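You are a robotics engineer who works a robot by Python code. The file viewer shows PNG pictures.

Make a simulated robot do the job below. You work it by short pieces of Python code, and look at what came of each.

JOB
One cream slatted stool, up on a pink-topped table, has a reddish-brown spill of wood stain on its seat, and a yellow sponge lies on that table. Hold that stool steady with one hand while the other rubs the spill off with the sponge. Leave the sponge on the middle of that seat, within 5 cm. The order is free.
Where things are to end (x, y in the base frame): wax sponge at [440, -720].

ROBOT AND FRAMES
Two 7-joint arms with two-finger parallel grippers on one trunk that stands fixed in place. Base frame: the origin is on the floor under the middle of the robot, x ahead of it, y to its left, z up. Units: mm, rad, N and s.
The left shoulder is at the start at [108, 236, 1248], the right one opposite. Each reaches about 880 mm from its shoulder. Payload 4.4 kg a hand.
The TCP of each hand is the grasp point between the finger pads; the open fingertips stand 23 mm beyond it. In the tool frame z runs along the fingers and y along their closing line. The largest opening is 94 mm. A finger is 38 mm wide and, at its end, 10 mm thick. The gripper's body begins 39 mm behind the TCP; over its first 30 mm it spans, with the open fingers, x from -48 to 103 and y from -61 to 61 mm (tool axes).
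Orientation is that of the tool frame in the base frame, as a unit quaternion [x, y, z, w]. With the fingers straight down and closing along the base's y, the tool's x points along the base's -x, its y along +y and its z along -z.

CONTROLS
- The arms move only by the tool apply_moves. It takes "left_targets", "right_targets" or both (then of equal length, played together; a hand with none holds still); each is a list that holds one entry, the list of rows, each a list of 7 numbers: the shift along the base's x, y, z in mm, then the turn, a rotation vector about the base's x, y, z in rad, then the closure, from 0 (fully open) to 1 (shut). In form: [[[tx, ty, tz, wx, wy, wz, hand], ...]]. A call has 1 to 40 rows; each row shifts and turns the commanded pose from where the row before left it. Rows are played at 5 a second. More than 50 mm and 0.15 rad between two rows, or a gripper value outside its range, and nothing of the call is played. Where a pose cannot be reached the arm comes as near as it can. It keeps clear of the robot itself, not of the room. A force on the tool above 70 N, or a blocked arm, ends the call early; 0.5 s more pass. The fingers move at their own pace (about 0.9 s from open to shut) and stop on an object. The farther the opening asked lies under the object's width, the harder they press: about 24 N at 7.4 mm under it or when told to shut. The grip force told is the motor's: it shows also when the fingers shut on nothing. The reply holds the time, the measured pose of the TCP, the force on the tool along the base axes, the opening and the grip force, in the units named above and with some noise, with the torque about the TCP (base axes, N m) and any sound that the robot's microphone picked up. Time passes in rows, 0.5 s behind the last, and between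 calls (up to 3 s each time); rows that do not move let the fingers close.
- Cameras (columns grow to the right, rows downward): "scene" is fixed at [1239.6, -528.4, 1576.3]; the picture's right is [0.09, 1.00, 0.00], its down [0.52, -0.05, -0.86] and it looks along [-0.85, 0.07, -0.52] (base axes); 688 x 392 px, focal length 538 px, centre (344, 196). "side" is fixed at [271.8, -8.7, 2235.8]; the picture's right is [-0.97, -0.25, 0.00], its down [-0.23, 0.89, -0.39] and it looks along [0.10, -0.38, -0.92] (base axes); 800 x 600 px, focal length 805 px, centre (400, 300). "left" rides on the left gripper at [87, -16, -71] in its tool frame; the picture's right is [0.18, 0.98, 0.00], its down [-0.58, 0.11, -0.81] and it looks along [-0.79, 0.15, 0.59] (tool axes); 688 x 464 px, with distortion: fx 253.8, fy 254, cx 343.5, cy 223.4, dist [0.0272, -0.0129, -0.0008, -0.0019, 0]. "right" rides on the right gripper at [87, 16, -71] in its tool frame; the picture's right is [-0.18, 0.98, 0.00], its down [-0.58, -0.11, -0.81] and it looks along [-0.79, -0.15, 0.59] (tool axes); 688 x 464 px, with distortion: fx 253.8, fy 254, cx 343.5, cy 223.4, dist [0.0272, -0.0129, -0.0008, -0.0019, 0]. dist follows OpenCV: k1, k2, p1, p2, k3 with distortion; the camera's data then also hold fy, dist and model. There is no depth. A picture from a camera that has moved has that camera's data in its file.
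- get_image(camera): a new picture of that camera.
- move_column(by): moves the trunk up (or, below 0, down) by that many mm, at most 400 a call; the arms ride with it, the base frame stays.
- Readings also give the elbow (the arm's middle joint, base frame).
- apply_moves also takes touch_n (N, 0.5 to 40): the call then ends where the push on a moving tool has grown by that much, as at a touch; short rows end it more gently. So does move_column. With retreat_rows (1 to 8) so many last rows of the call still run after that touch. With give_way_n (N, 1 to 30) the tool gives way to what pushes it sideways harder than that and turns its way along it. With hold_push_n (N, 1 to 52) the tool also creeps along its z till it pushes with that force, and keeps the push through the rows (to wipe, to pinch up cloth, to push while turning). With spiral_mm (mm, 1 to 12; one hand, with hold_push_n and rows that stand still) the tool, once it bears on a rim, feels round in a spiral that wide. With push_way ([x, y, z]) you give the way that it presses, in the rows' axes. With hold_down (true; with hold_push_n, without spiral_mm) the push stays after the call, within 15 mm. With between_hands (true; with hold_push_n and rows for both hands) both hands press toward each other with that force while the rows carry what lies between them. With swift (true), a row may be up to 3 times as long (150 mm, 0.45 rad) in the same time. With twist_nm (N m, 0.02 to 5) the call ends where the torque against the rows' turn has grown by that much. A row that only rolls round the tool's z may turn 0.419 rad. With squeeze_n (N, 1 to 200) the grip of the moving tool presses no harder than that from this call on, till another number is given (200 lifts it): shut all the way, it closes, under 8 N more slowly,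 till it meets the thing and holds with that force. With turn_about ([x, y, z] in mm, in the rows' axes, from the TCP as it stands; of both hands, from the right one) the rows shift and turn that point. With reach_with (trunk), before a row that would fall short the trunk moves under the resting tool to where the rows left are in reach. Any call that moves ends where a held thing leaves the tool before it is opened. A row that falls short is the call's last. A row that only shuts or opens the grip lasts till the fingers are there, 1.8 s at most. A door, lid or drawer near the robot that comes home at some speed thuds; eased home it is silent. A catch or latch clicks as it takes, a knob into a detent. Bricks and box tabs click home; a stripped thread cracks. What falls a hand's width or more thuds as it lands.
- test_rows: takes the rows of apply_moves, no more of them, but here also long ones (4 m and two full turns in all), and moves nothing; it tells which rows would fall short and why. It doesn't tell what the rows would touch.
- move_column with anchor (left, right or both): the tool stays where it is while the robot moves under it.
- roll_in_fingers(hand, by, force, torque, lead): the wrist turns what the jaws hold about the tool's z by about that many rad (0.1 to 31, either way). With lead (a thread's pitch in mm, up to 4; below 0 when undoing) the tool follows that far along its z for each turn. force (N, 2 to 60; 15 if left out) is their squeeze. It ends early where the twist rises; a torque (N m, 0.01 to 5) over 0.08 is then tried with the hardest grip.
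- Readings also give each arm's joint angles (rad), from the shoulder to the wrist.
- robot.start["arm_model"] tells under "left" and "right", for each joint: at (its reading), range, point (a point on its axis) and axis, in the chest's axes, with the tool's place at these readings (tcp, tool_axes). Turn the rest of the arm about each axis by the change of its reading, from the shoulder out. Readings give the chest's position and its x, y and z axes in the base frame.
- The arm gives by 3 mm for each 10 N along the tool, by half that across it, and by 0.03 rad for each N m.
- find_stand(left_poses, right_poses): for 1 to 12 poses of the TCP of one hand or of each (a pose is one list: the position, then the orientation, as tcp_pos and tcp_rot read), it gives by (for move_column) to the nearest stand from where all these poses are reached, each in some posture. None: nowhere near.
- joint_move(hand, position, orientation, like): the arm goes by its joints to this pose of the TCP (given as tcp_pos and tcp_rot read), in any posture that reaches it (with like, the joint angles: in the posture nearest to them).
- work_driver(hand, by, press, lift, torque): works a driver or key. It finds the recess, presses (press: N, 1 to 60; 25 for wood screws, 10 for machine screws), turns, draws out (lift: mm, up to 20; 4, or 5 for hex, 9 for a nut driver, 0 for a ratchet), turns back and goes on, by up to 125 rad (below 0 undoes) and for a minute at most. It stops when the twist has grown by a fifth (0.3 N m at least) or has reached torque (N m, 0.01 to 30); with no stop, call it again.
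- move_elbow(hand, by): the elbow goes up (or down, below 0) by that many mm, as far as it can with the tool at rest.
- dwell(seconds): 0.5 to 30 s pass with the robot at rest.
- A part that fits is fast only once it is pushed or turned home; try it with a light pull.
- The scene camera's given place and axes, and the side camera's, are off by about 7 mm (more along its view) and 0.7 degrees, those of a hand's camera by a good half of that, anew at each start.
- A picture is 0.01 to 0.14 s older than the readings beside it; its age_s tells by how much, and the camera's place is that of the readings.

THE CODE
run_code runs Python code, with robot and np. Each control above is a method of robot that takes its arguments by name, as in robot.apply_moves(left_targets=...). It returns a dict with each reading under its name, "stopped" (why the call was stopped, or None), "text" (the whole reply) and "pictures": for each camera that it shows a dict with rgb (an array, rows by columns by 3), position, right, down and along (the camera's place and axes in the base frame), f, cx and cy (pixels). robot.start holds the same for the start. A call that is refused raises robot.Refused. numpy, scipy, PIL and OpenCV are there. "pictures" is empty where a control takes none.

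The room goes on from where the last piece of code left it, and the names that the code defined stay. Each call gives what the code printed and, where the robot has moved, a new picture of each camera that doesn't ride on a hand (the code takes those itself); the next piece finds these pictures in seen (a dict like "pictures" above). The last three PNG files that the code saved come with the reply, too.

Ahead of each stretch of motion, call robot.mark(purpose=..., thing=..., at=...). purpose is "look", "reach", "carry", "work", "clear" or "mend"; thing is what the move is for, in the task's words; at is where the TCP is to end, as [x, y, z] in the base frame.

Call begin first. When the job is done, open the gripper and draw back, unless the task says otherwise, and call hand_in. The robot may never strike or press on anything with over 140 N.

Request:
begin()

```text
The code runs in /workdir/runs/start0.
clock: 0.0
left_tcp_pos: [387.2, -39.6, 1289.2]
left_tcp_rot: [0.0, 1.0, 0.0, 0.0]
left_wrist_force: [-0.5, 0.5, 0.8]
left_moment: [-0.03, -0.02, 0.03]
left_finger_gap: 94.0
left_grip_force: 0.0
left_joint angles: [1.963, 0.665, -1.012, 2.009, -1.112, 1.731, -1.285]
left_elbow: [454.0, 293.6, 1382.7]
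right_tcp_pos: [331.9, -411.9, 1321.8]
right_tcp_rot: [-0.001, 1.0, 0.0, 0.001]
right_wrist_force: [0.0, -0.1, -0.5]
right_moment: [0.0, 0.0, -0.03]
right_finger_gap: 94.1
right_grip_force: 0.1
right_joint angles: [-0.384, 1.765, 1.218, 2.143, -0.965, 2.011, -2.368]
right_elbow: [96.1, -608.8, 1318.7]
trunk travel left (down, up): [-234.0, 155.0]
chest position: [64.9, -0.7, 1224.5]
chest axes: [[0.991, 0.0, -0.1335], [0.0, 1.0, 0.0], [0.1335, 0.0, 0.991]]
at 0 s; pictures: scene, side
```

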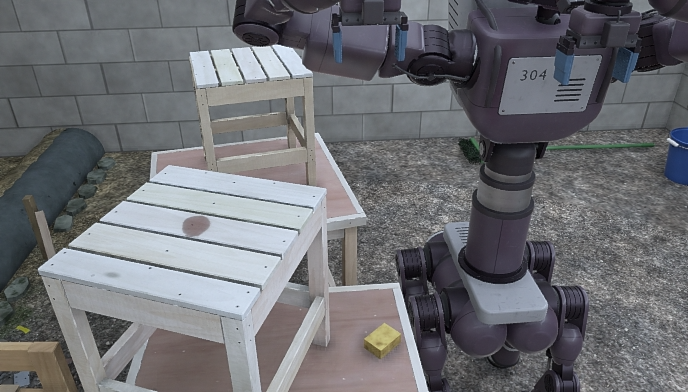

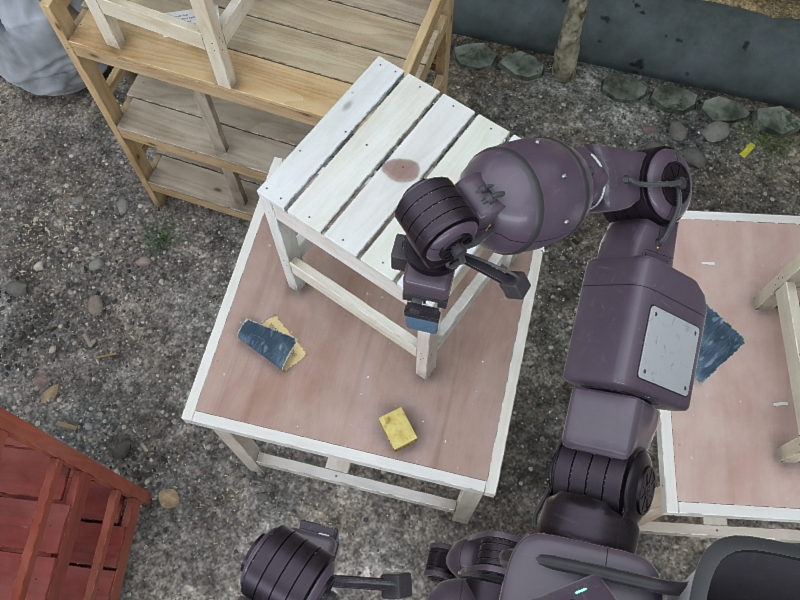

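```python
import numpy as np, cv2, json
from PIL import Image
S=robot.start
print(S.keys())
print(S['arm_model'])
for k,p in S['pictures'].items():
    print(k,{a:b for a,b in p.items() if a!='rgb'})
def up(rgb,box,s,name):
    x0,y0,x1,y1=box
    im=Image.fromarray(rgb[y0:y1,x0:x1]).resize(((x1-x0)*s,(y1-y0)*s),Image.BICUBIC)
    im.save(name)
P0=S['pictures']
up(P0['scene']['rgb'],(20,140,440,392),3,'scene_z.png')
up(P0['side']['rgb'],(170,40,570,520),3,'side_z.png')
```

```text
dict_keys(['stopped', 'text', 'clock', 'left_tcp_pos', 'left_tcp_rot', 'left_wrist_force', 'left_moment', 'left_finger_gap', 'left_grip_force', 'left_joint angles', 'left_elbow', 'right_tcp_pos', 'right_tcp_rot', 'right_wrist_force', 'right_moment', 'right_finger_gap', 'right_grip_force', 'right_joint angles', 'right_elbow', 'trunk travel left (down, up)', 'chest position', 'chest axes', 'pictures', 'arm_model'])
{'left': {'at': [1.96419, 0.66514, -1.01264, 2.00905, -1.1116, 1.73102, -1.28474], 'range': [[-1.15192, 2.96706], [-0.40143, 2.56563], [-2.56563, 2.56563], [0.03491, 2.51327], [-2.86234, 2.86234], [-2.00713, 2.00713], [-3.00197, 3.00197]], 'point': [[20.0, 170.8, 0.0], [40.2, 235.8, 28.9], [137.1, 262.3, 79.1], [365.6, 294.3, 207.4], [358.6, 183.7, 238.3], [288.9, -38.9, 266.9], [296.3, -38.9, 212.4]], 'axis': [[0.0, -0.9553, -0.2955], [-0.3833, -0.2729, 0.8824], [-0.8627, -0.2354, -0.4476], [0.4998, -0.2625, -0.8254], [0.2966, 0.9472, -0.1217], [0.951, -0.2813, 0.1284], [-0.1336, 0.0008, 0.991]], 'slides': [False, False, False, False, False, False, False], 'tcp': [310.6, -39.0, 106.3], 'tool_axes': [[-0.991, -0.001, -0.1336], [-0.0009, 1.0, -0.0009], [0.1336, -0.0008, -0.991]]}, 'right': {'at': [-0.38397, 1.76418, 1.21772, 2.14274, -0.96552, 2.00992, -2.36841], 'range': [[-1.15192, 2.96706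], [-0.40143, 2.56563], [-2.56563, 2.56563], [0.03491, 2.51327], [-2.86234, 2.86234], [-2.00713, 2.00713], [-3.00197, 3.00197]], 'point': [[20.0, -170.8, 0.0], [11.8, -244.3, 1.5], [7.3, -354.3, 23.9], [18.1, -607.0, 99.4], [93.3, -561.1, 173.4], [230.8, -412.4, 292.7], [238.1, -412.4, 238.2]], 'axis': [[0.0, -0.9553, 0.2955], [-0.9272, 0.1107, 0.3579], [-0.0399, -0.9791, 0.1996], [-0.7412, 0.1629, 0.6513], [0.5851, 0.6325, 0.5076], [-0.6924, 0.7154, -0.0933], [0.1334, -0.0002, -0.9911]], 'slides': [False, False, False, False, False, False, False], 'tcp': [252.4, -412.5, 132.2], 'tool_axes': [[-0.9911, -0.0003, -0.1334], [-0.0003, 1.0, -0.0003], [0.1334, -0.0002, -0.9911]]}}
scene {'position': array([1239.6, -528.4, 1576.3]), 'right': array([0.0874, 0.9962, 0.    ]), 'down': array([ 0.515 , -0.0452, -0.856 ]), 'along': array([-0.8527,  0.0748, -0.517 ]), 'f': 538.5, 'cx': 344.0, 'cy': 196.0, 'age_s': 0.1}
right {'position': array([ 245. , -396.1, 1394.2]), 'right': array([ 1.833e-01,  9.831e-01, -7.000e-04]), 'down': array([ 0.5813, -0.1078,  0.8065]), 'along': array([ 0.7928, -0.1482, -0.5912]), 'f': 253.8, 'cx': 343.5, 'cy': 223.4, 'fy': 254.0, 'dist': array([ 0.0272, -0.0129, -0.0008, -0.0019,  0.    ]), 'model': 'radial', 'age_s': 0.087}
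left {'position': array([ 299.1,  -54.9, 1360.3]), 'right': array([-0.1859,  0.9825, -0.0011]), 'down': array([0.5814, 0.1109, 0.806 ]), 'along': array([ 0.792 ,  0.1492, -0.592 ]), 'f': 253.8, 'cx': 343.5, 'cy': 223.4, 'fy': 254.0, 'dist': array([ 0.0272, -0.0129, -0.0008, -0.0019,  0.    ]), 'model': 'radial', 'age_s': 0.107}
side {'position': array([ 271.8,   -8.7, 2235.8]), 'right': array([-0.9691, -0.2466,  0.    ]), 'down': array([-0.227 ,  0.8922, -0.3906]), 'along': array([ 0.0963, -0.3785, -0.9206]), 'f': 805.2, 'cx': 400.0, 'cy': 300.0, 'age_s': 0.112}
at 0 s; pictures: scene_z.png, side_z.png
```

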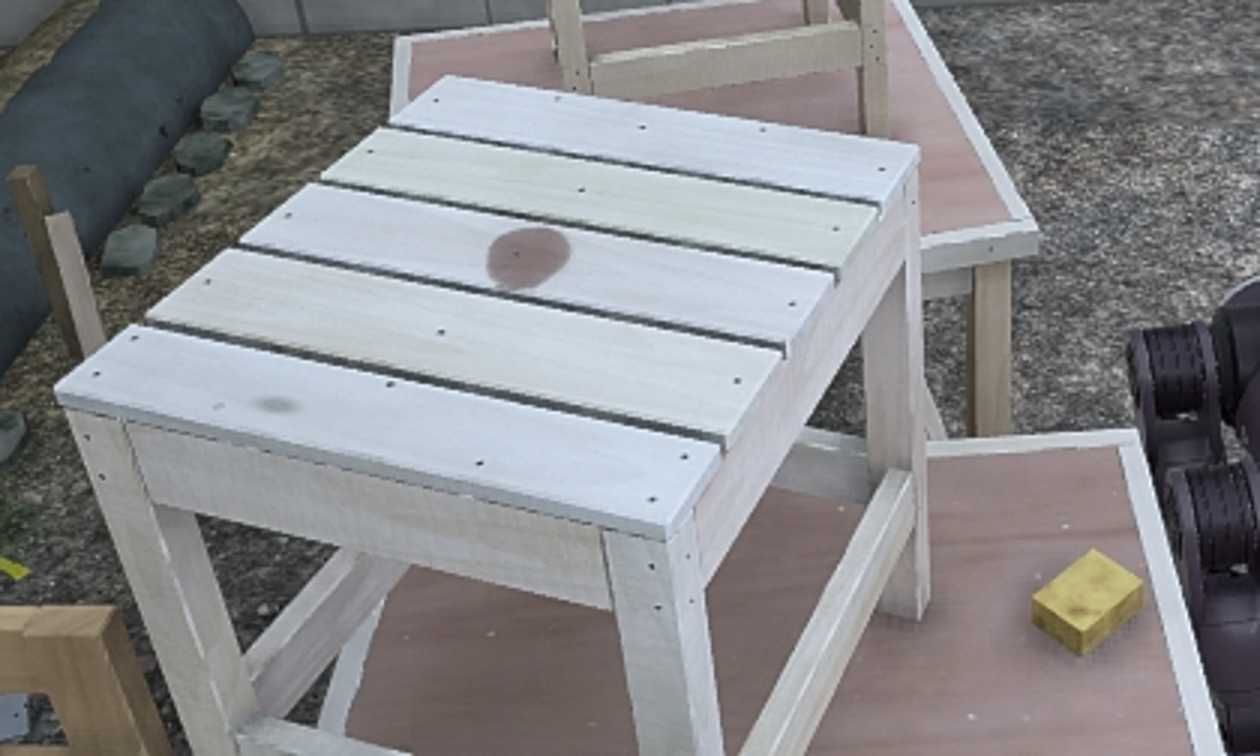

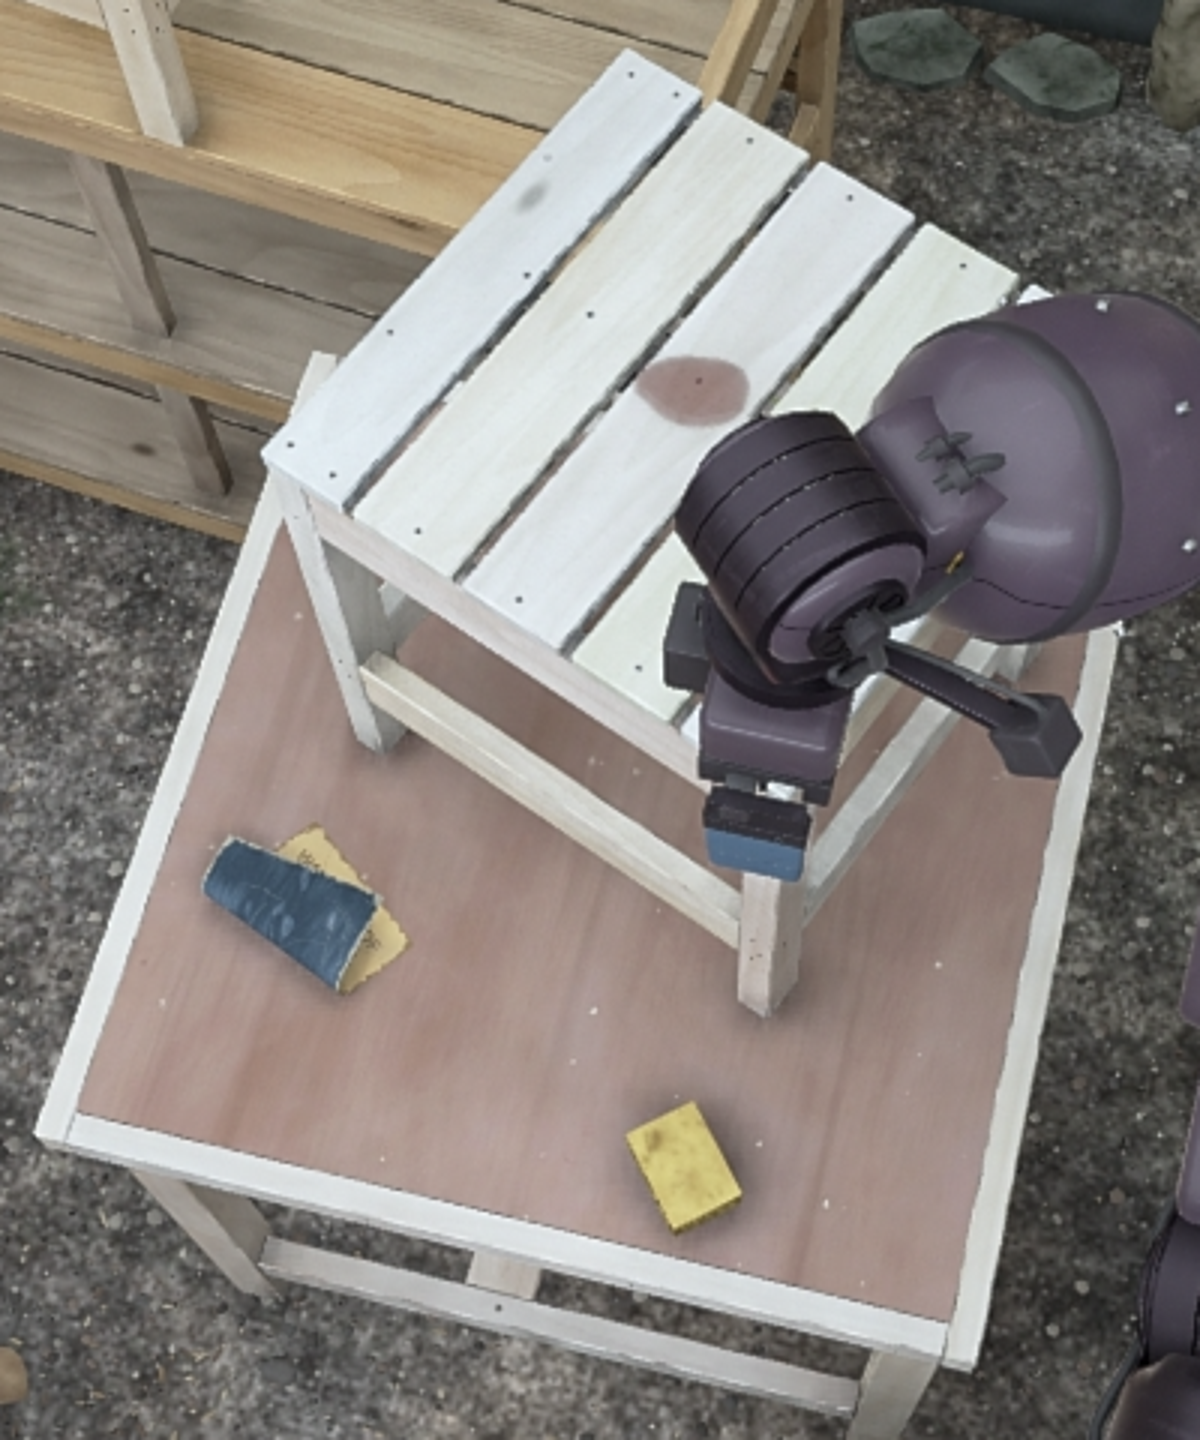

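```python
L0=robot.get_image(camera='left'); R0=robot.get_image(camera='right')
print(L0['text']); 
for r in (L0,R0):
  for k,p in r['pictures'].items():
    print(k,{a:b for a,b in p.items() if a!='rgb'})
    Image.fromarray(p['rgb']).resize((1376,928),Image.BICUBIC).save(k+'0.png')
```

```text
taken
left {'position': array([ 299.1,  -54.9, 1360.3]), 'right': array([-0.1859,  0.9825, -0.0011]), 'down': array([0.5814, 0.1109, 0.806 ]), 'along': array([ 0.792 ,  0.1492, -0.592 ]), 'f': 253.8, 'cx': 343.5, 'cy': 223.4, 'fy': 254.0, 'dist': array([ 0.0272, -0.0129, -0.0008, -0.0019,  0.    ]), 'model': 'radial', 'age_s': 0.107}
right {'position': array([ 245. , -396.1, 1394.2]), 'right': array([ 1.833e-01,  9.831e-01, -7.000e-04]), 'down': array([ 0.5813, -0.1078,  0.8065]), 'along': array([ 0.7928, -0.1482, -0.5912]), 'f': 253.8, 'cx': 343.5, 'cy': 223.4, 'fy': 254.0, 'dist': array([ 0.0272, -0.0129, -0.0008, -0.0019,  0.    ]), 'model': 'radial', 'age_s': 0.087}
at 0 s; pictures: left0.png, right0.png
```

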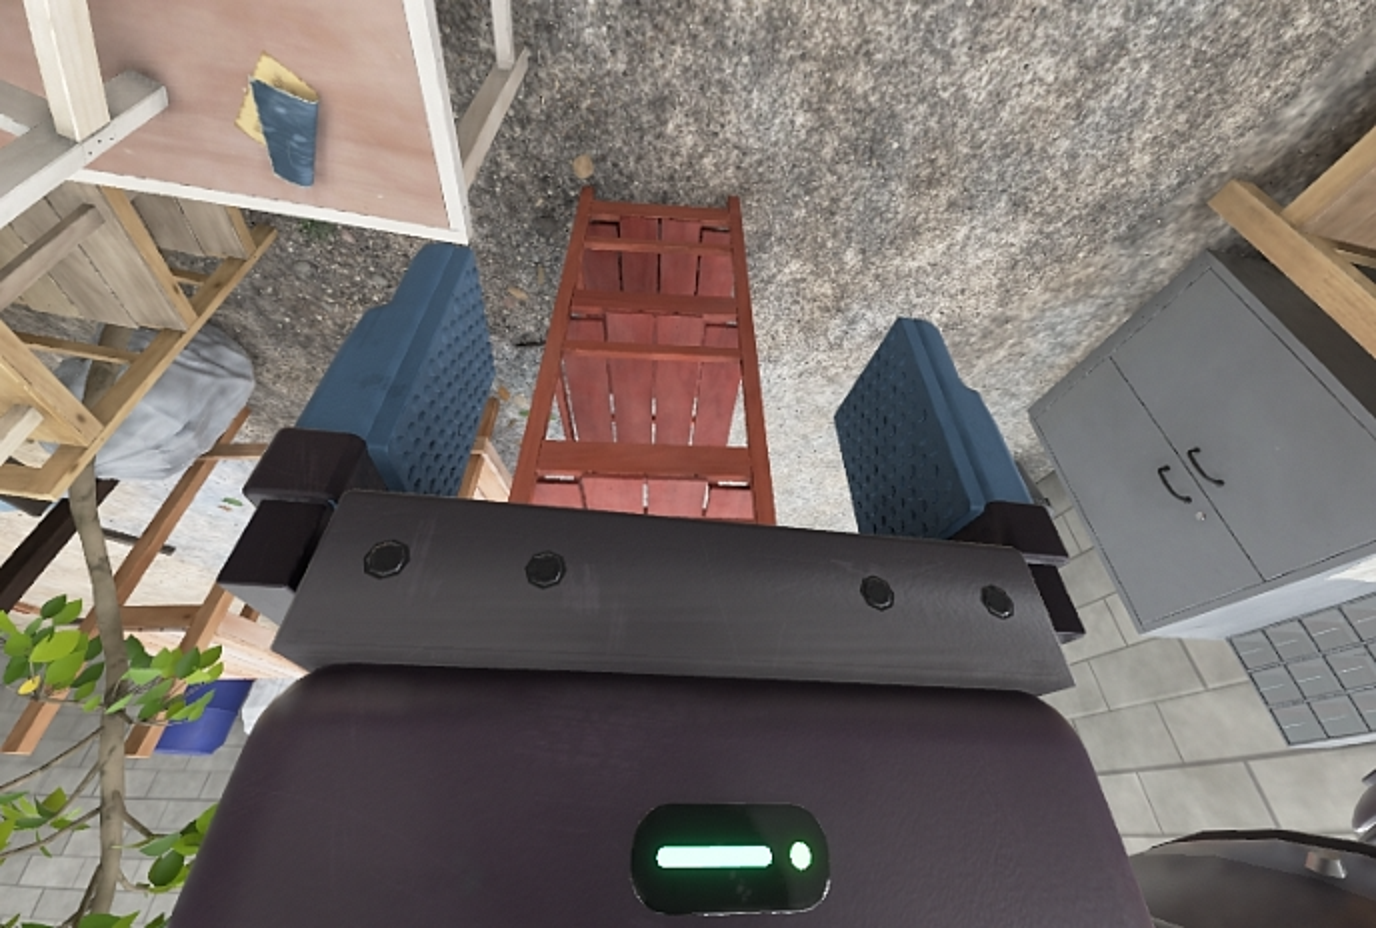

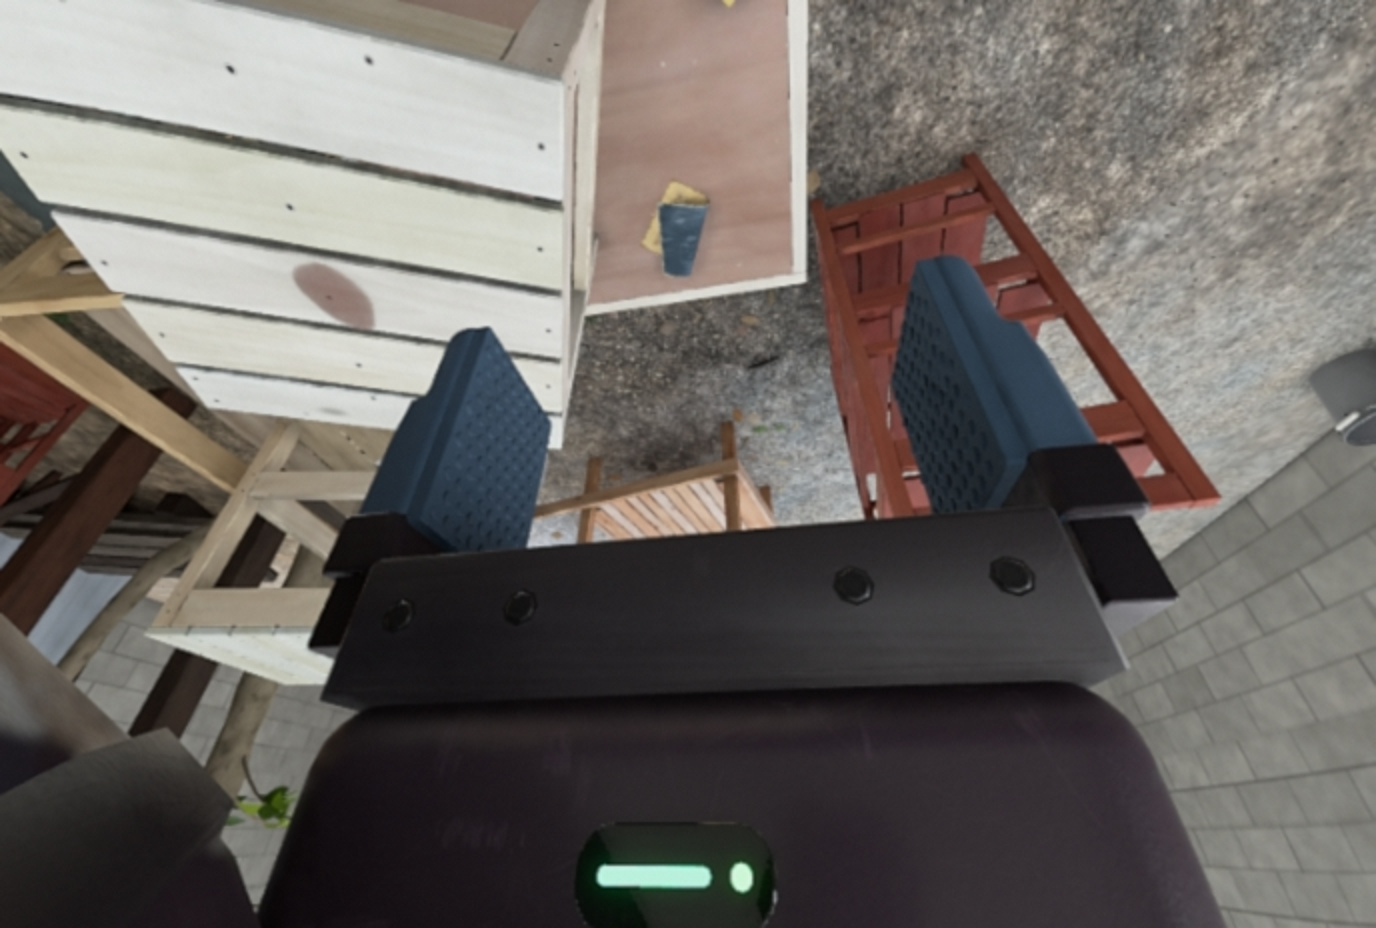

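```python
from scipy.spatial.transform import Rotation as Rot
from scipy.optimize import least_squares
np.set_printoptions(precision=1,suppress=True,linewidth=150)
def ray(p,u,v):
    if 'dist' in p:
        K=np.array([[p['f'],0,p['cx']],[0,p['fy'],p['cy']],[0,0,1]])
        x,y=cv2.undistortPoints(np.array([[[u,v]]],float),K,np.array(p['dist']))[0,0]
    else:
        x,y=(u-p['cx'])/p['f'],(v-p['cy'])/p['f']
    d=np.array(p['along'])+x*np.array(p['right'])+y*np.array(p['down'])
    return np.array(p['position'],float),d/np.linalg.norm(d)
def proj(p,X):
    X=np.atleast_2d(X)-p['position']
    c=np.stack([X@p['right'],X@p['down'],X@p['along']],1)
    if 'dist' in p:
        K=np.array([[p['f'],0,p['cx']],[0,p['fy'],p['cy']],[0,0,1]])
        return cv2.projectPoints(c.astype(float),np.zeros(3),np.zeros(3),K,np.array(p['dist']))[0][:,0]
    return np.stack([p['cx']+p['f']*c[:,0]/c[:,2],p['cy']+p['f']*c[:,1]/c[:,2]],1)
def tri(rs):
    A=np.zeros((3,3));b=np.zeros(3)
    for o,d in rs:
        M=np.eye(3)-np.outer(d,d);A+=M;b+=M@o
    X=np.linalg.solve(A,b)
    return X,[round(float(np.linalg.norm(np.cross(X-o,d))),1) for o,d in rs]
def onz(p,u,v,z):
    o,d=ray(p,u,v);return o+d*(z-o[2])/d[2]
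sc=lambda u,v:('scene',20+u/3,140+v/3)
sd=lambda u,v:('side',170+u/3,40+v/3)
rc=lambda u,v:('right',u/2-.5,v/2-.5)
lc=lambda u,v:('left',u/2-.5,v/2-.5)
obs={
'D':[sc(55,387),sd(628,49)],
'C':[sc(668,528),sd(263,455),rc(562,447)],
'B':[sc(919,147),rc(561,81)],
'stain_nail':[sc(517,254),sd(699,380),rc(329,297)],
'n1':[sc(652,498),sd(290,444)],
'n2':[sc(684,457),sd(332,475)],
'n3':[sc(737,381),sd(418,531),rc(548,386)],
'n4':[sc(792,304),sd(519,599),rc(548,331)],
'n5':[sc(835,229),sd(638,667),rc(540,248)],
'n6':[sc(881,169),rc(541,146)],
'm1':[sc(97,374),sd(631,74),rc(214,402)],
'm2':[sc(135,338),sd(676,94),rc(196,379)],
'm3':[sc(207,282),sd(749,140),rc(161,334)],
'm4':[sc(288,215),sd(850,198),rc(104,262)],
'm5':[sc(370,152),sd(963,265),rc(24,155)],
'c2':[sc(441,332),sd(590,314),rc(359,365)],
'c4':[sc(581,190),rc(290,207)],
'c5':[sc(642,127),rc(230,69)],
'c6':[sc(763,129),rc(368,60)],
'sp1':[sc(1093,549),sd(694,1102)],
'sp2':[sc(1143,583),sd(741,1192)],
'sp3':[sc(1082,630),sd(675,1229)],
'sp4':[sc(1032,598),sd(627,1137)],
'tabcorner':[sc(1137,430),sd(977,1365)],
'tabcorner2':[sd(37,1134),rc(806,281),lc(467,243)],
'foot':[sc(920,620),sd(767,1018)],
}
for k,o in obs.items():
    print(k,*tri([ray(P0[c],u,v) for c,u,v in o]))
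up(P0['scene']['rgb'],(350,310,415,370),14,'a.png')
up(P0['side']['rgb'],(365,395,430,460),14,'b.png')
```

```text
D [ 550.1 -944.8 1056. ] [6.3, 6.3]
C [ 678.1 -623.6 1051.7] [4.3, 5.1, 1.1]
B [ 343.5 -486.1 1051.2] [2.1, 2.1]
stain_nail [ 449.9 -726.8 1055.9] [5.5, 7.3, 2.3]
n1 [ 664.1 -631.4 1058.4] [4.5, 4.5]
n2 [ 635.5 -618.6 1057.4] [4.5, 4.5]
n3 [ 577.6 -596.2 1055.5] [4.9, 5.5, 1.5]
n4 [ 512.4 -568.7 1055.7] [5.2, 5.9, 1.2]
n5 [ 438.6 -544.  1055.3] [5.2, 6.8, 2.1]
n6 [ 372.8 -511.2 1053.7] [1.8, 1.8]
m1 [ 541.1 -927.8 1055.6] [6.5, 6.5, 2.4]
m2 [ 511.4 -918.9 1055. ] [6.0, 7.6, 2.3]
m3 [ 460.4 -897.4 1054.3] [6.0, 7.7, 2.8]
m4 [ 393.4 -870.6 1054.5] [5.8, 8.0, 2.8]
m5 [ 319.6 -840.  1053.9] [6.6, 8.9, 2.8]
c2 [ 521.5 -755.9 1055.3] [5.1, 6.5, 2.1]
c4 [ 379.6 -695.4 1053.1] [1.8, 1.8]
c5 [ 304.5 -664.7 1053.5] [1.8, 1.8]
c6 [ 314.7 -586.1 1053.7] [2.0, 2.0]
sp1 [ 379.8 -386.7  737.4] [23.6, 23.6]
sp2 [ 343.5 -347.1  667.3] [31.5, 31.5]
sp3 [ 366.9 -359.1  621.5] [7.6, 7.6]
sp4 [ 406.1 -399.   697.7] [13.0, 13.0]
tabcorner [ 160.5 -298.4  650.8] [10.3, 10.3]
tabcorner2 [ 793.4 -298.9  662.5] [1.7, 3.1, 4.2]
foot [ 346.6 -498.9  632.1] [8.9, 8.9]
at 0 s; pictures: a.png, b.png
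```

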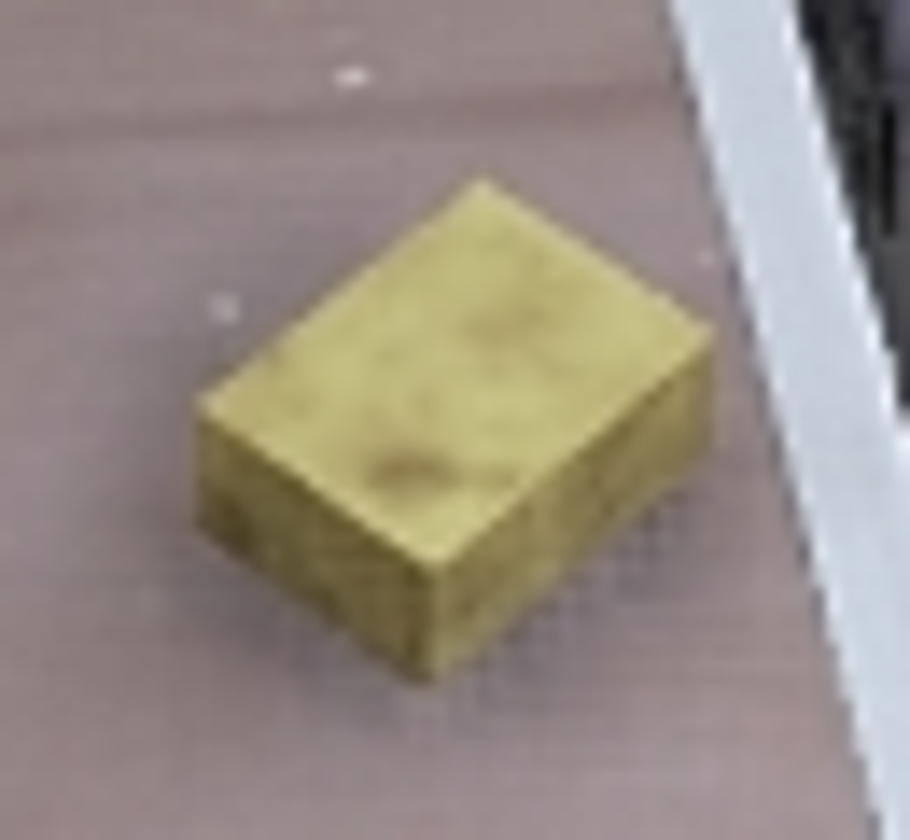

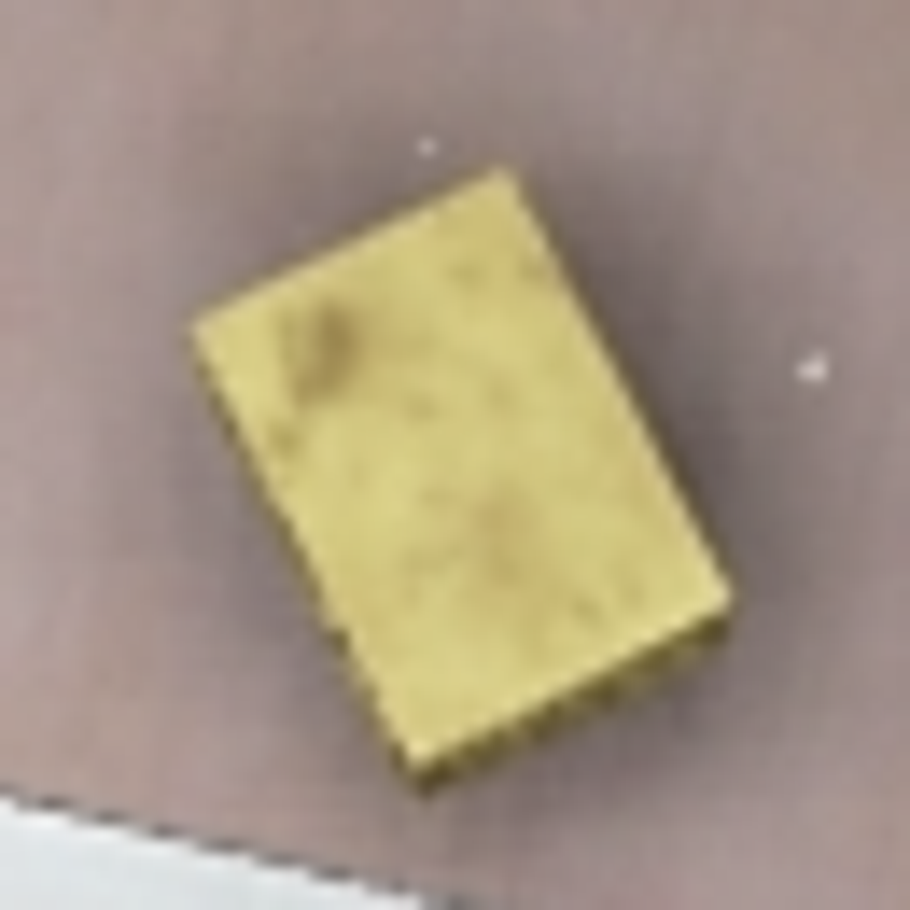

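```python
sa=lambda u,v:('scene',350+u/14,310+v/14)
sb=lambda u,v:('side',365+u/14,395+v/14)
obs.update({'sp1':[sa(432,567),sb(190,325)],'sp2':[sa(197,402),sb(507,167)],'sp3':[sa(483,174),sb(735,598)],'sp4':[sa(716,329),sb(415,770)],
'sp4b':[sa(712,440),sb(422,802)],
'speck1':[sa(224,308),sb(812,369)],'speck2':[sa(352,76),sd(825,1204)],
'speck3':[sc(971,716),sd(594,1011),rc(663,64)],'speck4':[sc(1027,731),sd(573,1061),rc(694,62)]})
def adj(p,x):
    q=dict(p);R=Rot.from_rotvec(x[3:6])
    q['position']=p['position']+x[:3]
    for k in('right','down','along'): q[k]=R.apply(p[k])
    return q
def BA(obs,cams,planes=()):
    names=list(obs);cn=list(cams)
    X0=np.array([tri([ray(cams[c],u,v) for c,u,v in obs[k]])[0] for k in names])
    def res(x):
        C={c:adj(cams[c],x[6*i:6*i+6]) for i,c in enumerate(cn)}
        X=x[6*len(cn):].reshape(-1,3);r=[]
        for i,c in enumerate(cn):
            s=1 if c in('scene','side') else .55
            r+=list(x[6*i:6*i+3]/(5*s))+list(x[6*i+3:6*i+6]/(0.008*s))
        for k,Xi in zip(names,X):
            for c,u,v in obs[k]: r+=list((proj(C[c],Xi)[0]-[u,v])/0.5)
        for pl in planes:
            z=np.array([X[names.index(k),2] for k in pl]); r+=list((z-z.mean())/0.7)
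        return np.array(r)
    s=least_squares(res,np.r_[np.zeros(6*len(cn)),X0.ravel()],loss='soft_l1',f_scale=2,x_scale='jac')
    C={c:adj(cams[c],s.x[6*i:6*i+6]) for i,c in enumerate(cn)}
    return C,dict(zip(names,s.x[6*len(cn):].reshape(-1,3))),{c:s.x[6*i:6*i+6] for i,c in enumerate(cn)}
planes=[[k for k in obs if k[0] in 'nmc' or k=='stain_nail'],['sp1','sp2','sp3','sp4'],['speck1','speck2','speck3','speck4']]
C,X,dx=BA(obs,P0,planes)
for c in dx: print(c,dx[c][:3],np.degrees(dx[c][3:]))
for k in X: print(k,X[k],[np.round(np.linalg.norm(proj(C[c],X[k])[0]-[u,v]),1) for c,u,v in obs[k]])
```

```text
scene [-0.9 -1.  -3.1] [-0.4  0.2  0.1]
right [-0.2 -1.6  1.1] [-0.   0.3  0.1]
left [0.8 1.3 0.1] [ 0.1 -0.1  0.1]
side [-1.1  1.8 -1.2] [ 0.3 -0.2 -0.6]
D [ 544.6 -947.5 1051.7] [np.float64(0.0), np.float64(0.0)]
C [ 675.7 -625.2 1049.2] [np.float64(0.1), np.float64(0.3), np.float64(0.4)]
B [ 341.5 -490.2 1050.6] [np.float64(0.1), np.float64(0.1)]
stain_nail [ 447.1 -727.8 1053.8] [np.float64(0.3), np.float64(0.2), np.float64(0.2)]
n1 [ 660.7 -633.3 1053.9] [np.float64(0.3), np.float64(0.3)]
n2 [ 632.3 -620.2 1053.5] [np.float64(0.1), np.float64(0.1)]
n3 [ 575.3 -597.3 1053.3] [np.float64(0.1), np.float64(0.1), np.float64(0.3)]
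n4 [ 510.2 -569.7 1053.4] [np.float64(0.1), np.float64(0.2), np.float64(0.3)]
n5 [ 436.4 -544.9 1053.2] [np.float64(0.2), np.float64(0.1), np.float64(0.2)]
n6 [ 371.  -515.1 1053.3] [np.float64(0.2), np.float64(0.1)]
m1 [ 537.4 -929.  1053.6] [np.float64(0.3), np.float64(0.4), np.float64(1.0)]
m2 [ 507.9 -919.8 1053.5] [np.float64(0.1), np.float64(0.2), np.float64(0.2)]
m3 [ 456.9 -898.1 1053.2] [np.float64(0.1), np.float64(0.3), np.float64(0.3)]
m4 [ 390.1 -871.2 1053.3] [np.float64(0.3), np.float64(0.1), np.float64(0.2)]
m5 [ 316.4 -840.3 1053.1] [np.float64(0.2), np.float64(0.3), np.float64(0.1)]
c2 [ 518.5 -756.9 1053.5] [np.float64(0.2), np.float64(0.1), np.float64(0.2)]
c4 [ 377.9 -699.6 1053.3] [np.float64(0.1), np.float64(0.0)]
c5 [ 302.6 -669.3 1053.5] [np.float64(0.0), np.float64(0.0)]
c6 [ 312.8 -590.5 1053.4] [np.float64(0.2), np.float64(0.1)]
sp1 [ 413.6 -384.   677.9] [np.float64(0.1), np.float64(0.1)]
sp2 [ 375.6 -416.6  677.9] [np.float64(0.1), np.float64(0.0)]
sp3 [ 329.9 -363.8  678. ] [np.float64(0.2), np.float64(0.2)]
sp4 [ 367.6 -330.5  677.8] [np.float64(0.3), np.float64(0.2)]
tabcorner [ 157.9 -297.7  645.5] [np.float64(0.0), np.float64(0.0)]
tabcorner2 [ 800.  -297.9  650.5] [np.float64(0.1), np.float64(0.1), np.float64(0.1)]
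foot [ 343.4 -499.5  627.1] [np.float64(0.1), np.float64(0.1)]
sp4b [ 367.3 -330.9  652.6] [np.float64(0.2), np.float64(0.2)]
speck1 [ 327.6 -405.8  648.8] [np.float64(0.2), np.float64(0.1)]
speck2 [ 275.8 -376.8  648.9] [np.float64(0.4), np.float64(0.3)]
speck3 [ 458.8 -469.6  649. ] [np.float64(0.4), np.float64(0.1), np.float64(0.4)]
speck4 [ 465.2 -431.6  647.9] [np.float64(3.2), np.float64(0.7), np.float64(0.3)]
at 0 s; pictures: none, as the robot has not moved
```

```python
ZS=1053.4
B=onz(C['scene'],*sc(919,145)[1:],ZS);Cc=onz(C['scene'],*sc(668,526)[1:],ZS);D=onz(C['scene'],*sc(55,387)[1:],ZS);A=onz(C['scene'],*sc(446,75)[1:],ZS)
print(A,B,Cc,D,(A+B+Cc+D)/4)
eu=(Cc-B+D-A);eu/=np.linalg.norm(eu); en=np.array([-eu[1],eu[0],0]);print(eu*1000,en*1000)
def onplane(p,u,v,P,n):
    o,d=ray(p,u,v);return o+d*((P-o)@n)/(d@n)
def loc(P): return np.array([(P-B)@eu,(P-B)@en,P[2]])
up(P0['scene']['rgb'],(220,170,350,392),5,'a.png')
# spill outline
for c,pts in (('scene',[sc(486,262),sc(500,235),sc(540,226),sc(569,238),sc(560,268),sc(515,291),sc(493,281)]),('side',[sd(637,385),sd(660,360),sd(710,357),sd(748,380),sd(740,415),sd(700,427),sd(660,415)])):
    for _,u,v in pts: 
        P=onz(C[c],u,v,ZS);print(c,P,loc(P))
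def quat(z,x):
    z=np.array(z,float);z/=np.linalg.norm(z);x=np.array(x,float);x-=z*(x@z);x/=np.linalg.norm(x)
    return Rot.from_matrix(np.c_[x,np.cross(z,x),z])
def down(yaw): return Rot.from_euler('z',yaw,degrees=True)*Rot.from_quat([0,1,0,0])
def row(p0,R0,p1,R1,g): return list(map(float,np.r_[np.array(p1)-p0,(R1*R0.inv()).as_rotvec(),g]))
pR=np.array(S['right_tcp_pos']);RR=Rot.from_quat(S['right_tcp_rot']);pL=np.array(S['left_tcp_pos']);RL=Rot.from_quat(S['left_tcp_rot'])
r=robot.test_rows(right_targets=[[row(pR,RR,[372,-330,1100],down(-49.3),0),row([372,-330,1100],down(-49.3),[372,-374,681],down(-49.3),0)]])
print(r)
```

```text
[ 214.5 -811.8 1053.4] [ 344.  -490.  1053.4] [ 679.  -624.6 1053.4] [ 546.8 -946.2 1053.4] [ 446.1 -718.2 1053.4]
[ 927.5 -373.9    0. ] [373.9 927.5   0. ]
scene [ 452.4 -744.5 1053.4] [ 195.7 -195.5 1053.4]
scene [ 424.5 -741.1 1053.4] [ 168.5 -202.7 1053.4]
scene [ 417.  -719.  1053.4] [ 153.3 -185.1 1053.4]
scene [ 431.8 -700.2 1053.4] [ 160.  -162.1 1053.4]
scene [ 462.7 -701.4 1053.4] [ 189.1 -151.7 1053.4]
scene [ 483.2 -723.5 1053.4] [ 216.4 -164.4 1053.4]
scene [ 472.1 -737.3 1053.4] [ 211.3 -181.5 1053.4]
side [ 480.5 -717.  1053.4] [ 211.5 -159.5 1053.4]
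side [ 471.8 -736.2 1053.4] [ 210.6 -180.5 1053.4]
side [ 444.5 -744.9 1053.4] [ 188.5 -198.8 1053.4]
side [ 419.9 -735.  1053.4] [ 162.  -198.9 1053.4]
side [ 419.  -711.5 1053.4] [ 152.4 -177.4 1053.4]
side [ 439.2 -698.6 1053.4] [ 166.2 -157.8 1053.4]
side [ 463.  -700.9 1053.4] [ 189.2 -151.  1053.4]
{'stopped': None, 'text': 'right hand would fall short: row 2 (row 2: joint 1, 2 at its end (1 is at the shoulder); short by 197.0 mm and 0.0 rad; another posture of the arm reaches the last pose; with reach_with the robot looks for a place from which the rows are in reach)', 'right hand would fall short': 'row 2 (row 2: joint 1, 2 at its end (1 is at the shoulder); short by 197.0 mm and 0.0 rad; another posture of the arm reaches the last pose; with reach_with the robot looks for a place from which the rows are in reach)', 'pictures': {}}
at 0 s; pictures: scene, side, a.png
```

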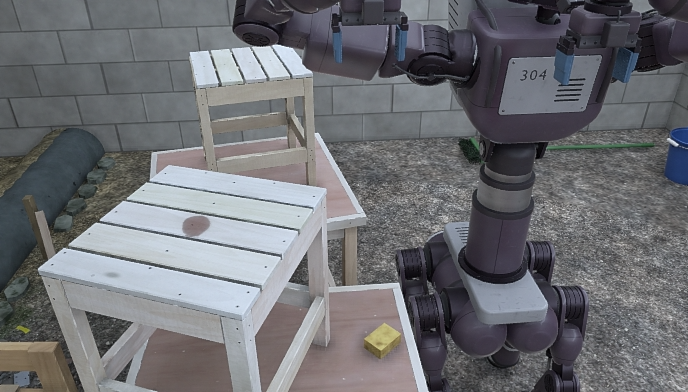

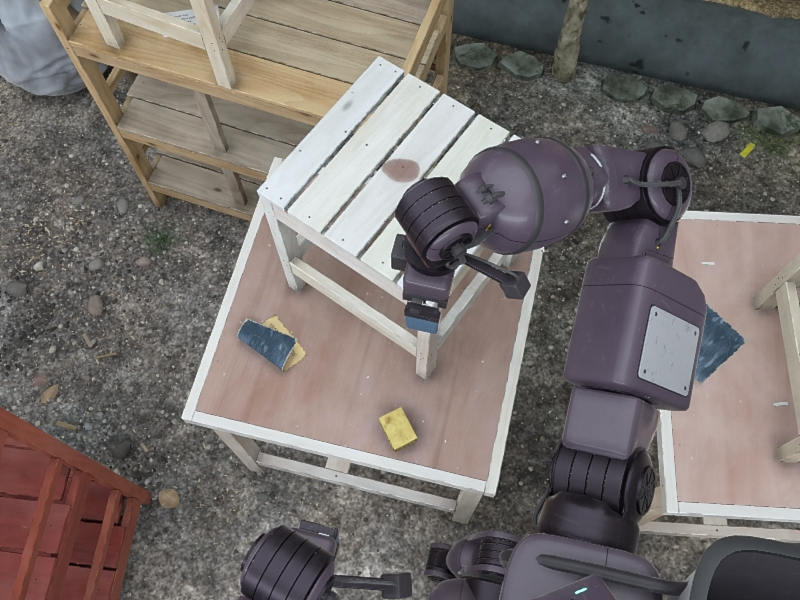

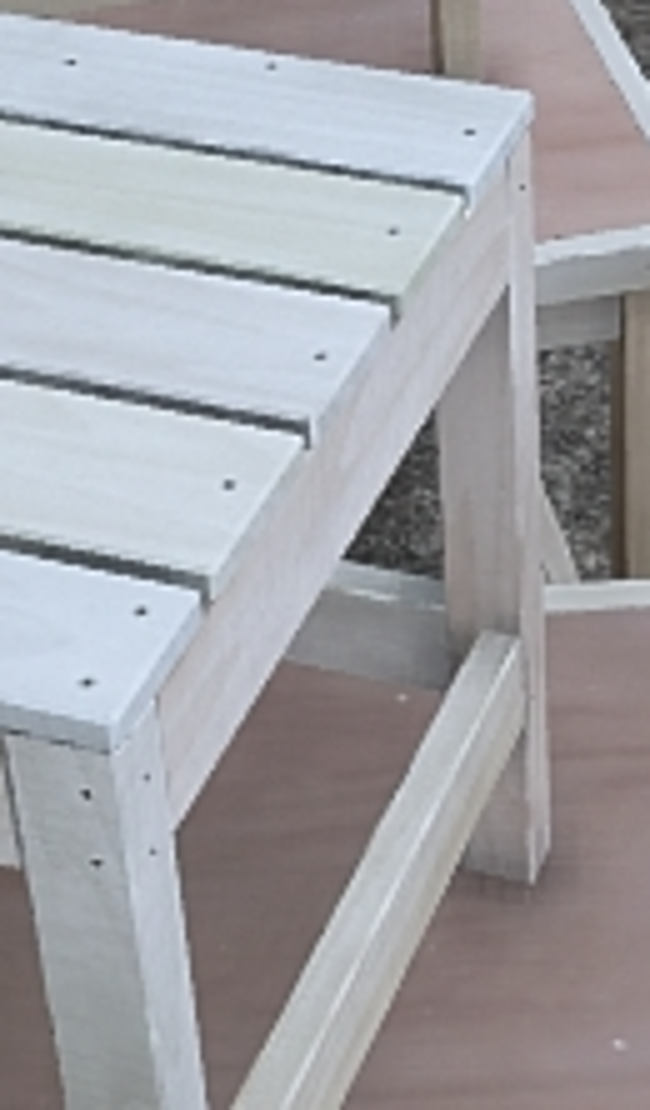

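```python
s5=lambda u,v:(220+u/5,170+v/5)
for nm,uv in dict(seatC_bot=(110,752),apr_top_nearC=(158,700),apr_bot_nearC=(176,830),apr_bot_nearB=(508,280),apr_top_nearB=(506,158),legB_out=(531,125),footB_in=(533,884),footB_out=(550,846),str_top=(520,638),str_bot=(525,730)).items():
    print(nm,loc(onplane(C['scene'],*s5(*uv),B-2*en,en)))
for nm,uv in dict(legC_in_top=(6,735),legC_in_aprbot=(22,868),legC_out=(125,870)).items():
    print(nm,loc(onplane(C['scene'],*s5(*uv),Cc-2*eu,eu)))
for nm,uv in dict(legB_in=(440,420),legB_out=(512,420)).items():
    print(nm,loc(onplane(C['scene'],*s5(*uv),B+32*eu,eu)))
AM=S['arm_model']
def chest(r): return np.array(r['chest position']),np.array(r['chest axes']).T
CH=chest(S)
def fk(h,q,ch=None):
    ch=ch or CH
    m=AM[h];R=np.eye(3);t=np.zeros(3);pts=[];ax=[]
    for i in range(7):
        p=np.array(m['point'][i]);a=np.array(m['axis'][i]);a=a/np.linalg.norm(a)
        pts.append(R@p+t);ax.append(R@a)
        Ri=cv2.Rodrigues(a*(q[i]-m['at'][i]))[0]
        t=t+R@(p-Ri@p);R=R@Ri
    tcp=R@np.array(m['tcp'])+t;Rt=R@np.array(m['tool_axes']).T
    return ch[1]@tcp+ch[0],ch[1]@Rt,np.array(pts)@ch[1].T+ch[0],np.array(ax)@ch[1].T
for h in('left','right'):
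    t,Rt,pts,_=fk(h,S[h+'_joint angles']);print(h,t,pts)
def ik(h,p,R,q0,ch=None,n=100):
    lo,hi=np.array(AM[h]['range']).T;q=np.array(q0,float);Rm=R.as_matrix()
    for _ in range(n):
        t,Rt,pts,ax=fk(h,q,ch)
        e=np.r_[(p-t)/300,Rot.from_matrix(Rm@Rt.T).as_rotvec()]
        if np.linalg.norm(e)<1e-3:break
        J=np.r_[np.cross(ax,t-pts).T/300,ax.T]
        free=np.ones(7)
        for k in range(2):
            Jf=J*free
            dq=Jf.T@np.linalg.solve(Jf@Jf.T+1e-3*np.eye(6),e)
            free*=~(((q<=lo+1e-6)&(dq<0))|((q>=hi-1e-6)&(dq>0)))
        dq*=min(1,.3/max(1e-9,np.abs(dq).max()))
        q=np.clip(q+dq,lo,hi)
    return q,np.linalg.norm(e)
rng=np.random.default_rng(0)
def allik(h,p,R,ch=None,N=60):
    lo,hi=np.array(AM[h]['range']).T;out=[]
    for _ in range(N):
        q,e=ik(h,np.array(p,float),R,rng.uniform(lo,hi),ch)
        if e<2e-3: out.append(q)
    return sorted(out,key=lambda q:q[2])
f2=lambda q:' '.join('%5.2f'%x for x in q)
for p,R in (([372,-374,681],down(-49.3)),([447,-722,1086],down(-49.3))):
    print(p)
    for q in allik('right',p,R,N=40): print(f2(q),fk('right',q)[2][3])
```

```text
seatC_bot [ 360.6   -2.  1042.9]
apr_top_nearC [ 331.4   -2.  1036. ]
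apr_bot_nearC [330.6  -2.  983.7]
apr_bot_nearB [ 28.3  -2.  984.1]
apr_top_nearB [  25.7   -2.  1038.3]
legB_out [  -3.8   -2.  1036. ]
footB_in [ 23.4  -2.  649.5]
footB_out [ -1.3  -2.  649.1]
str_top [ 29.   -2.  801.4]
str_bot [ 26.8  -2.  746.9]
legC_in_top [ 359.1  -35.4 1038.7]
legC_in_aprbot [359.1 -37.6 985.8]
legC_out [359.1  -3.5 995.2]
legB_in [ 32.  -32.  912.4]
legB_out [ 32.  -1. 919.]
left [ 387.   -39.7 1288.2] [[  84.7  170.1 1221.8]
 [ 108.6  235.1 1247.7]
 [ 211.4  261.6 1284.4]
 [ 455.   293.7 1380.8]
 [ 452.3  183.1 1412.4]
 [ 387.1  -39.5 1450.3]
 [ 387.1  -39.5 1395.3]]
right [ 332.5 -413.  1321.9] [[  84.7 -171.5 1221.8]
 [  76.8 -245.  1224.4]
 [  75.4 -355.  1247.3]
 [  96.3 -607.6 1320.9]
 [ 180.6 -561.6 1384.1]
 [ 332.7 -412.7 1483.9]
 [ 332.6 -412.8 1428.9]]
[372, -374, 681]
 1.39  0.93 -2.57  1.82  0.43 -0.36  2.93 [ 405.6 -462.2 1176.9]
 1.24  1.07 -2.31  1.83  0.69 -0.47  2.51 [ 361.7 -508.3 1162.8]
 1.17  1.12 -2.20  1.83 -2.40  0.51 -0.76 [ 344.  -522.4 1155.4]
 1.07  1.16 -2.06  1.84  0.79 -0.58  2.27 [ 321.6 -537.3 1145.2]
 0.10  0.99 -0.67  1.83  0.76 -1.17  1.52 [ 113.4 -546.1  997.8]
 0.00  0.85 -0.47  1.82 -2.46  1.29 -1.76 [  79.4 -517.3  962.5]
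-0.07  0.67 -0.27  1.82  0.58 -1.41  1.21 [  49.3 -472.4  924.5]
-0.11  0.41 -0.04  1.81 -2.74  1.54 -2.18 [  27.9 -395.6  882.2]
-0.10  0.26  0.10  1.81 -2.86  1.60 -2.34 [  26.8 -345.2  864.3]
-0.05 -0.00  0.34  1.82  0.06 -1.65  0.52 [  46.1 -254.8  848.3]
-0.04 -0.03  0.36  1.82  0.04 -1.65  0.49 [  48.8 -247.3  847.9]
 0.05 -0.20  0.56  1.82 -0.12 -1.64  0.28 [  79.  -188.   850.5]
 0.12 -0.28  0.69  1.83 -0.21 -1.62  0.17 [ 100.4 -158.3  856.4]
 0.13 -0.30  0.71  1.83 -0.22 -1.62  0.15 [ 104.1 -153.7  857.6]
 0.22 -0.38  0.86  1.83 -0.30 -1.59  0.04 [ 129.9 -126.5  867.5]
 1.21 -0.38  2.27  1.83  2.41  1.13  2.41 [ 358.6  -70.9 1011.7]
 1.35 -0.26  2.49  1.82 -0.78 -1.00 -0.89 [ 399.4  -94.9 1047.7]
 1.38 -0.21  2.56  1.82 -0.80 -0.96 -0.94 [ 411.7 -105.7 1059.7]
[447, -722, 1086]
 2.31  1.91 -2.57  1.38  1.93 -1.26  0.57 [ 137.4 -598.1 1344.2]
 2.31  1.91 -2.57  1.38 -1.21  1.26 -2.57 [ 137.4 -598.1 1344.3]
 2.31  1.91 -2.57  1.38 -1.21  1.26 -2.57 [ 137.5 -598.1 1344.3]
 2.30  1.91 -2.56  1.38 -1.21  1.26 -2.57 [ 137.3 -598.1 1344.1]
 2.25  1.91 -2.51  1.39  1.93 -1.26  0.57 [ 137.1 -598.3 1343.7]
 2.14  1.91 -2.39  1.39  1.93 -1.26  0.57 [ 136.6 -598.7 1342.8]
 1.85  1.92 -2.10  1.40 -1.20  1.26 -2.57 [ 136.  -599.5 1341.4]
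 1.53  1.92 -1.78  1.41 -1.19  1.27 -2.57 [ 135.4 -600.1 1340.2]
 0.56  1.92 -0.82  1.40 -1.15  1.28 -2.56 [ 133.9 -601.  1336.2]
 0.52  1.91 -0.77  1.39 -1.15  1.28 -2.56 [ 133.8 -601.  1336. ]
-0.57  2.33 -0.25  1.33  2.70 -0.96  0.23 [ 212.2 -534.2 1421.5]
-0.53  2.25 -0.18  1.33  2.55 -1.00  0.32 [ 194.3 -548.8 1411.1]
-0.45  2.03  0.05  1.33  2.17 -1.17  0.51 [ 150.1 -585.5 1365.1]
-0.08  1.73  0.07  1.36 -1.38  1.47 -2.50 [ 118.1 -615.3 1278.5]
-0.02  1.61  0.18  1.36  1.60 -1.60  0.65 [ 115.5 -619.6 1237. ]
 0.22  1.24  0.46  1.38  1.10 -2.01  0.56 [ 150.  -600.6 1115.4]
 0.22  1.24  0.46  1.38  1.10 -2.01  0.56 [ 150.2 -600.5 1115.1]
 0.22  1.24  0.47  1.38  1.10 -2.01  0.56 [ 150.2 -600.5 1115.1]
-0.87  1.95  0.58  1.31 -1.10  1.25 -2.59 [ 138.2 -595.2 1343. ]
-1.15  1.95  0.87  1.30  2.02 -1.26  0.56 [ 137.3 -595.7 1340.7]
 1.22  0.57  1.48  1.41 -1.09 -2.00 -0.73 [ 426.1 -401.5 1116. ]
 1.23  0.57  1.48  1.41 -1.09 -2.00 -0.73 [ 426.7 -401.1 1117.1]
 1.23  0.57  1.48  1.41 -1.10 -2.00 -0.74 [ 427.4 -400.5 1118.1]
 1.30  0.57  1.55  1.41  1.96  1.93  2.37 [ 437.2 -393.1 1137.3]
 1.37  0.57  1.62  1.41  1.86  1.86  2.34 [ 446.  -386.3 1159.6]
 1.39  0.57  1.64  1.41  1.84  1.83  2.34 [ 448.2 -384.5 1166.7]
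 1.42  0.57  1.67  1.41  1.80  1.80  2.33 [ 450.9 -382.4 1175.8]
 1.63  0.62  1.88  1.41  1.55  1.57  2.30 [ 459.4 -374.9 1247. ]
 2.28  1.07  2.53  1.39  0.45  0.89  2.75 [ 344.4 -454.3 1443.7]
 2.30  1.11  2.56  1.38  0.37  0.87  2.80 [ 334.5 -461.1 1447.7]
 2.30  1.11  2.56  1.38 -2.77 -0.87 -0.34 [ 334.5 -461.2 1447.6]
at 0 s; pictures: none, as the robot has not moved
```

```python
def W(u,n,z): return np.array([*(B+u*eu+n*en)[:2],z])
def pose(p,R): return [float(x) for x in np.r_[p,R.as_quat()]]
def hdir(yaw,pitch=0):
    y,p=np.radians([yaw,pitch]);return np.array([np.cos(y)*np.cos(p),np.sin(y)*np.cos(p),-np.sin(p)])
cands={}
for yaw in(-112,-100,-90):
    z=hdir(yaw)
    for u in (60,105):
        cands[f'clamp yaw{yaw} u{u} camfar']=(W(u,-10,1018.5),quat(z,[1,0,0]))
    cands[f'clamp yaw{yaw} u60 camnear']=(W(60,-10,1018.5),quat(z,[-1,0,0]))
for pit in(0,25,45):
    cands[f'leg pit{pit} camup']=(W(13,-15,920),quat(hdir(-112,pit),[0,0,1]))
    cands[f'leg pit{pit} camdown']=(W(13,-15,920),quat(hdir(-112,pit),[0,0,-1]))
for pit in(90,60,40,25):
    cands[f'press pit{pit}']=(W(35,-25,1075),quat(hdir(-75,pit),hdir(-75,pit-90)))
for k,(p,R) in cands.items():
    r=robot.find_stand(left_poses=[pose(p,R)])
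    print(k,p,r['text'])
```

```text
clamp yaw-112 u60 camfar [ 395.9 -521.8 1018.5] by: None
clamp yaw-112 u105 camfar [ 437.6 -538.6 1018.5] by: None
clamp yaw-112 u60 camnear [ 395.9 -521.8 1018.5] by: None
clamp yaw-100 u60 camfar [ 395.9 -521.8 1018.5] by: None
clamp yaw-100 u105 camfar [ 437.6 -538.6 1018.5] by: None
clamp yaw-100 u60 camnear [ 395.9 -521.8 1018.5] by: None
clamp yaw-90 u60 camfar [ 395.9 -521.8 1018.5] by: None
clamp yaw-90 u105 camfar [ 437.6 -538.6 1018.5] by: None
clamp yaw-90 u60 camnear [ 395.9 -521.8 1018.5] by: None
leg pit0 camup [ 350.4 -508.8  920. ] by: None
leg pit0 camdown [ 350.4 -508.8  920. ] by: None
leg pit25 camup [ 350.4 -508.8  920. ] by: None
leg pit25 camdown [ 350.4 -508.8  920. ] by: None
leg pit45 camup [ 350.4 -508.8  920. ] by: None
leg pit45 camdown [ 350.4 -508.8  920. ] by: None
press pit90 [ 367.1 -526.3 1075. ] by: None
press pit60 [ 367.1 -526.3 1075. ] by: None
press pit40 [ 367.1 -526.3 1075. ] by: None
press pit25 [ 367.1 -526.3 1075. ] by: None
at 0 s; pictures: scene, side
```

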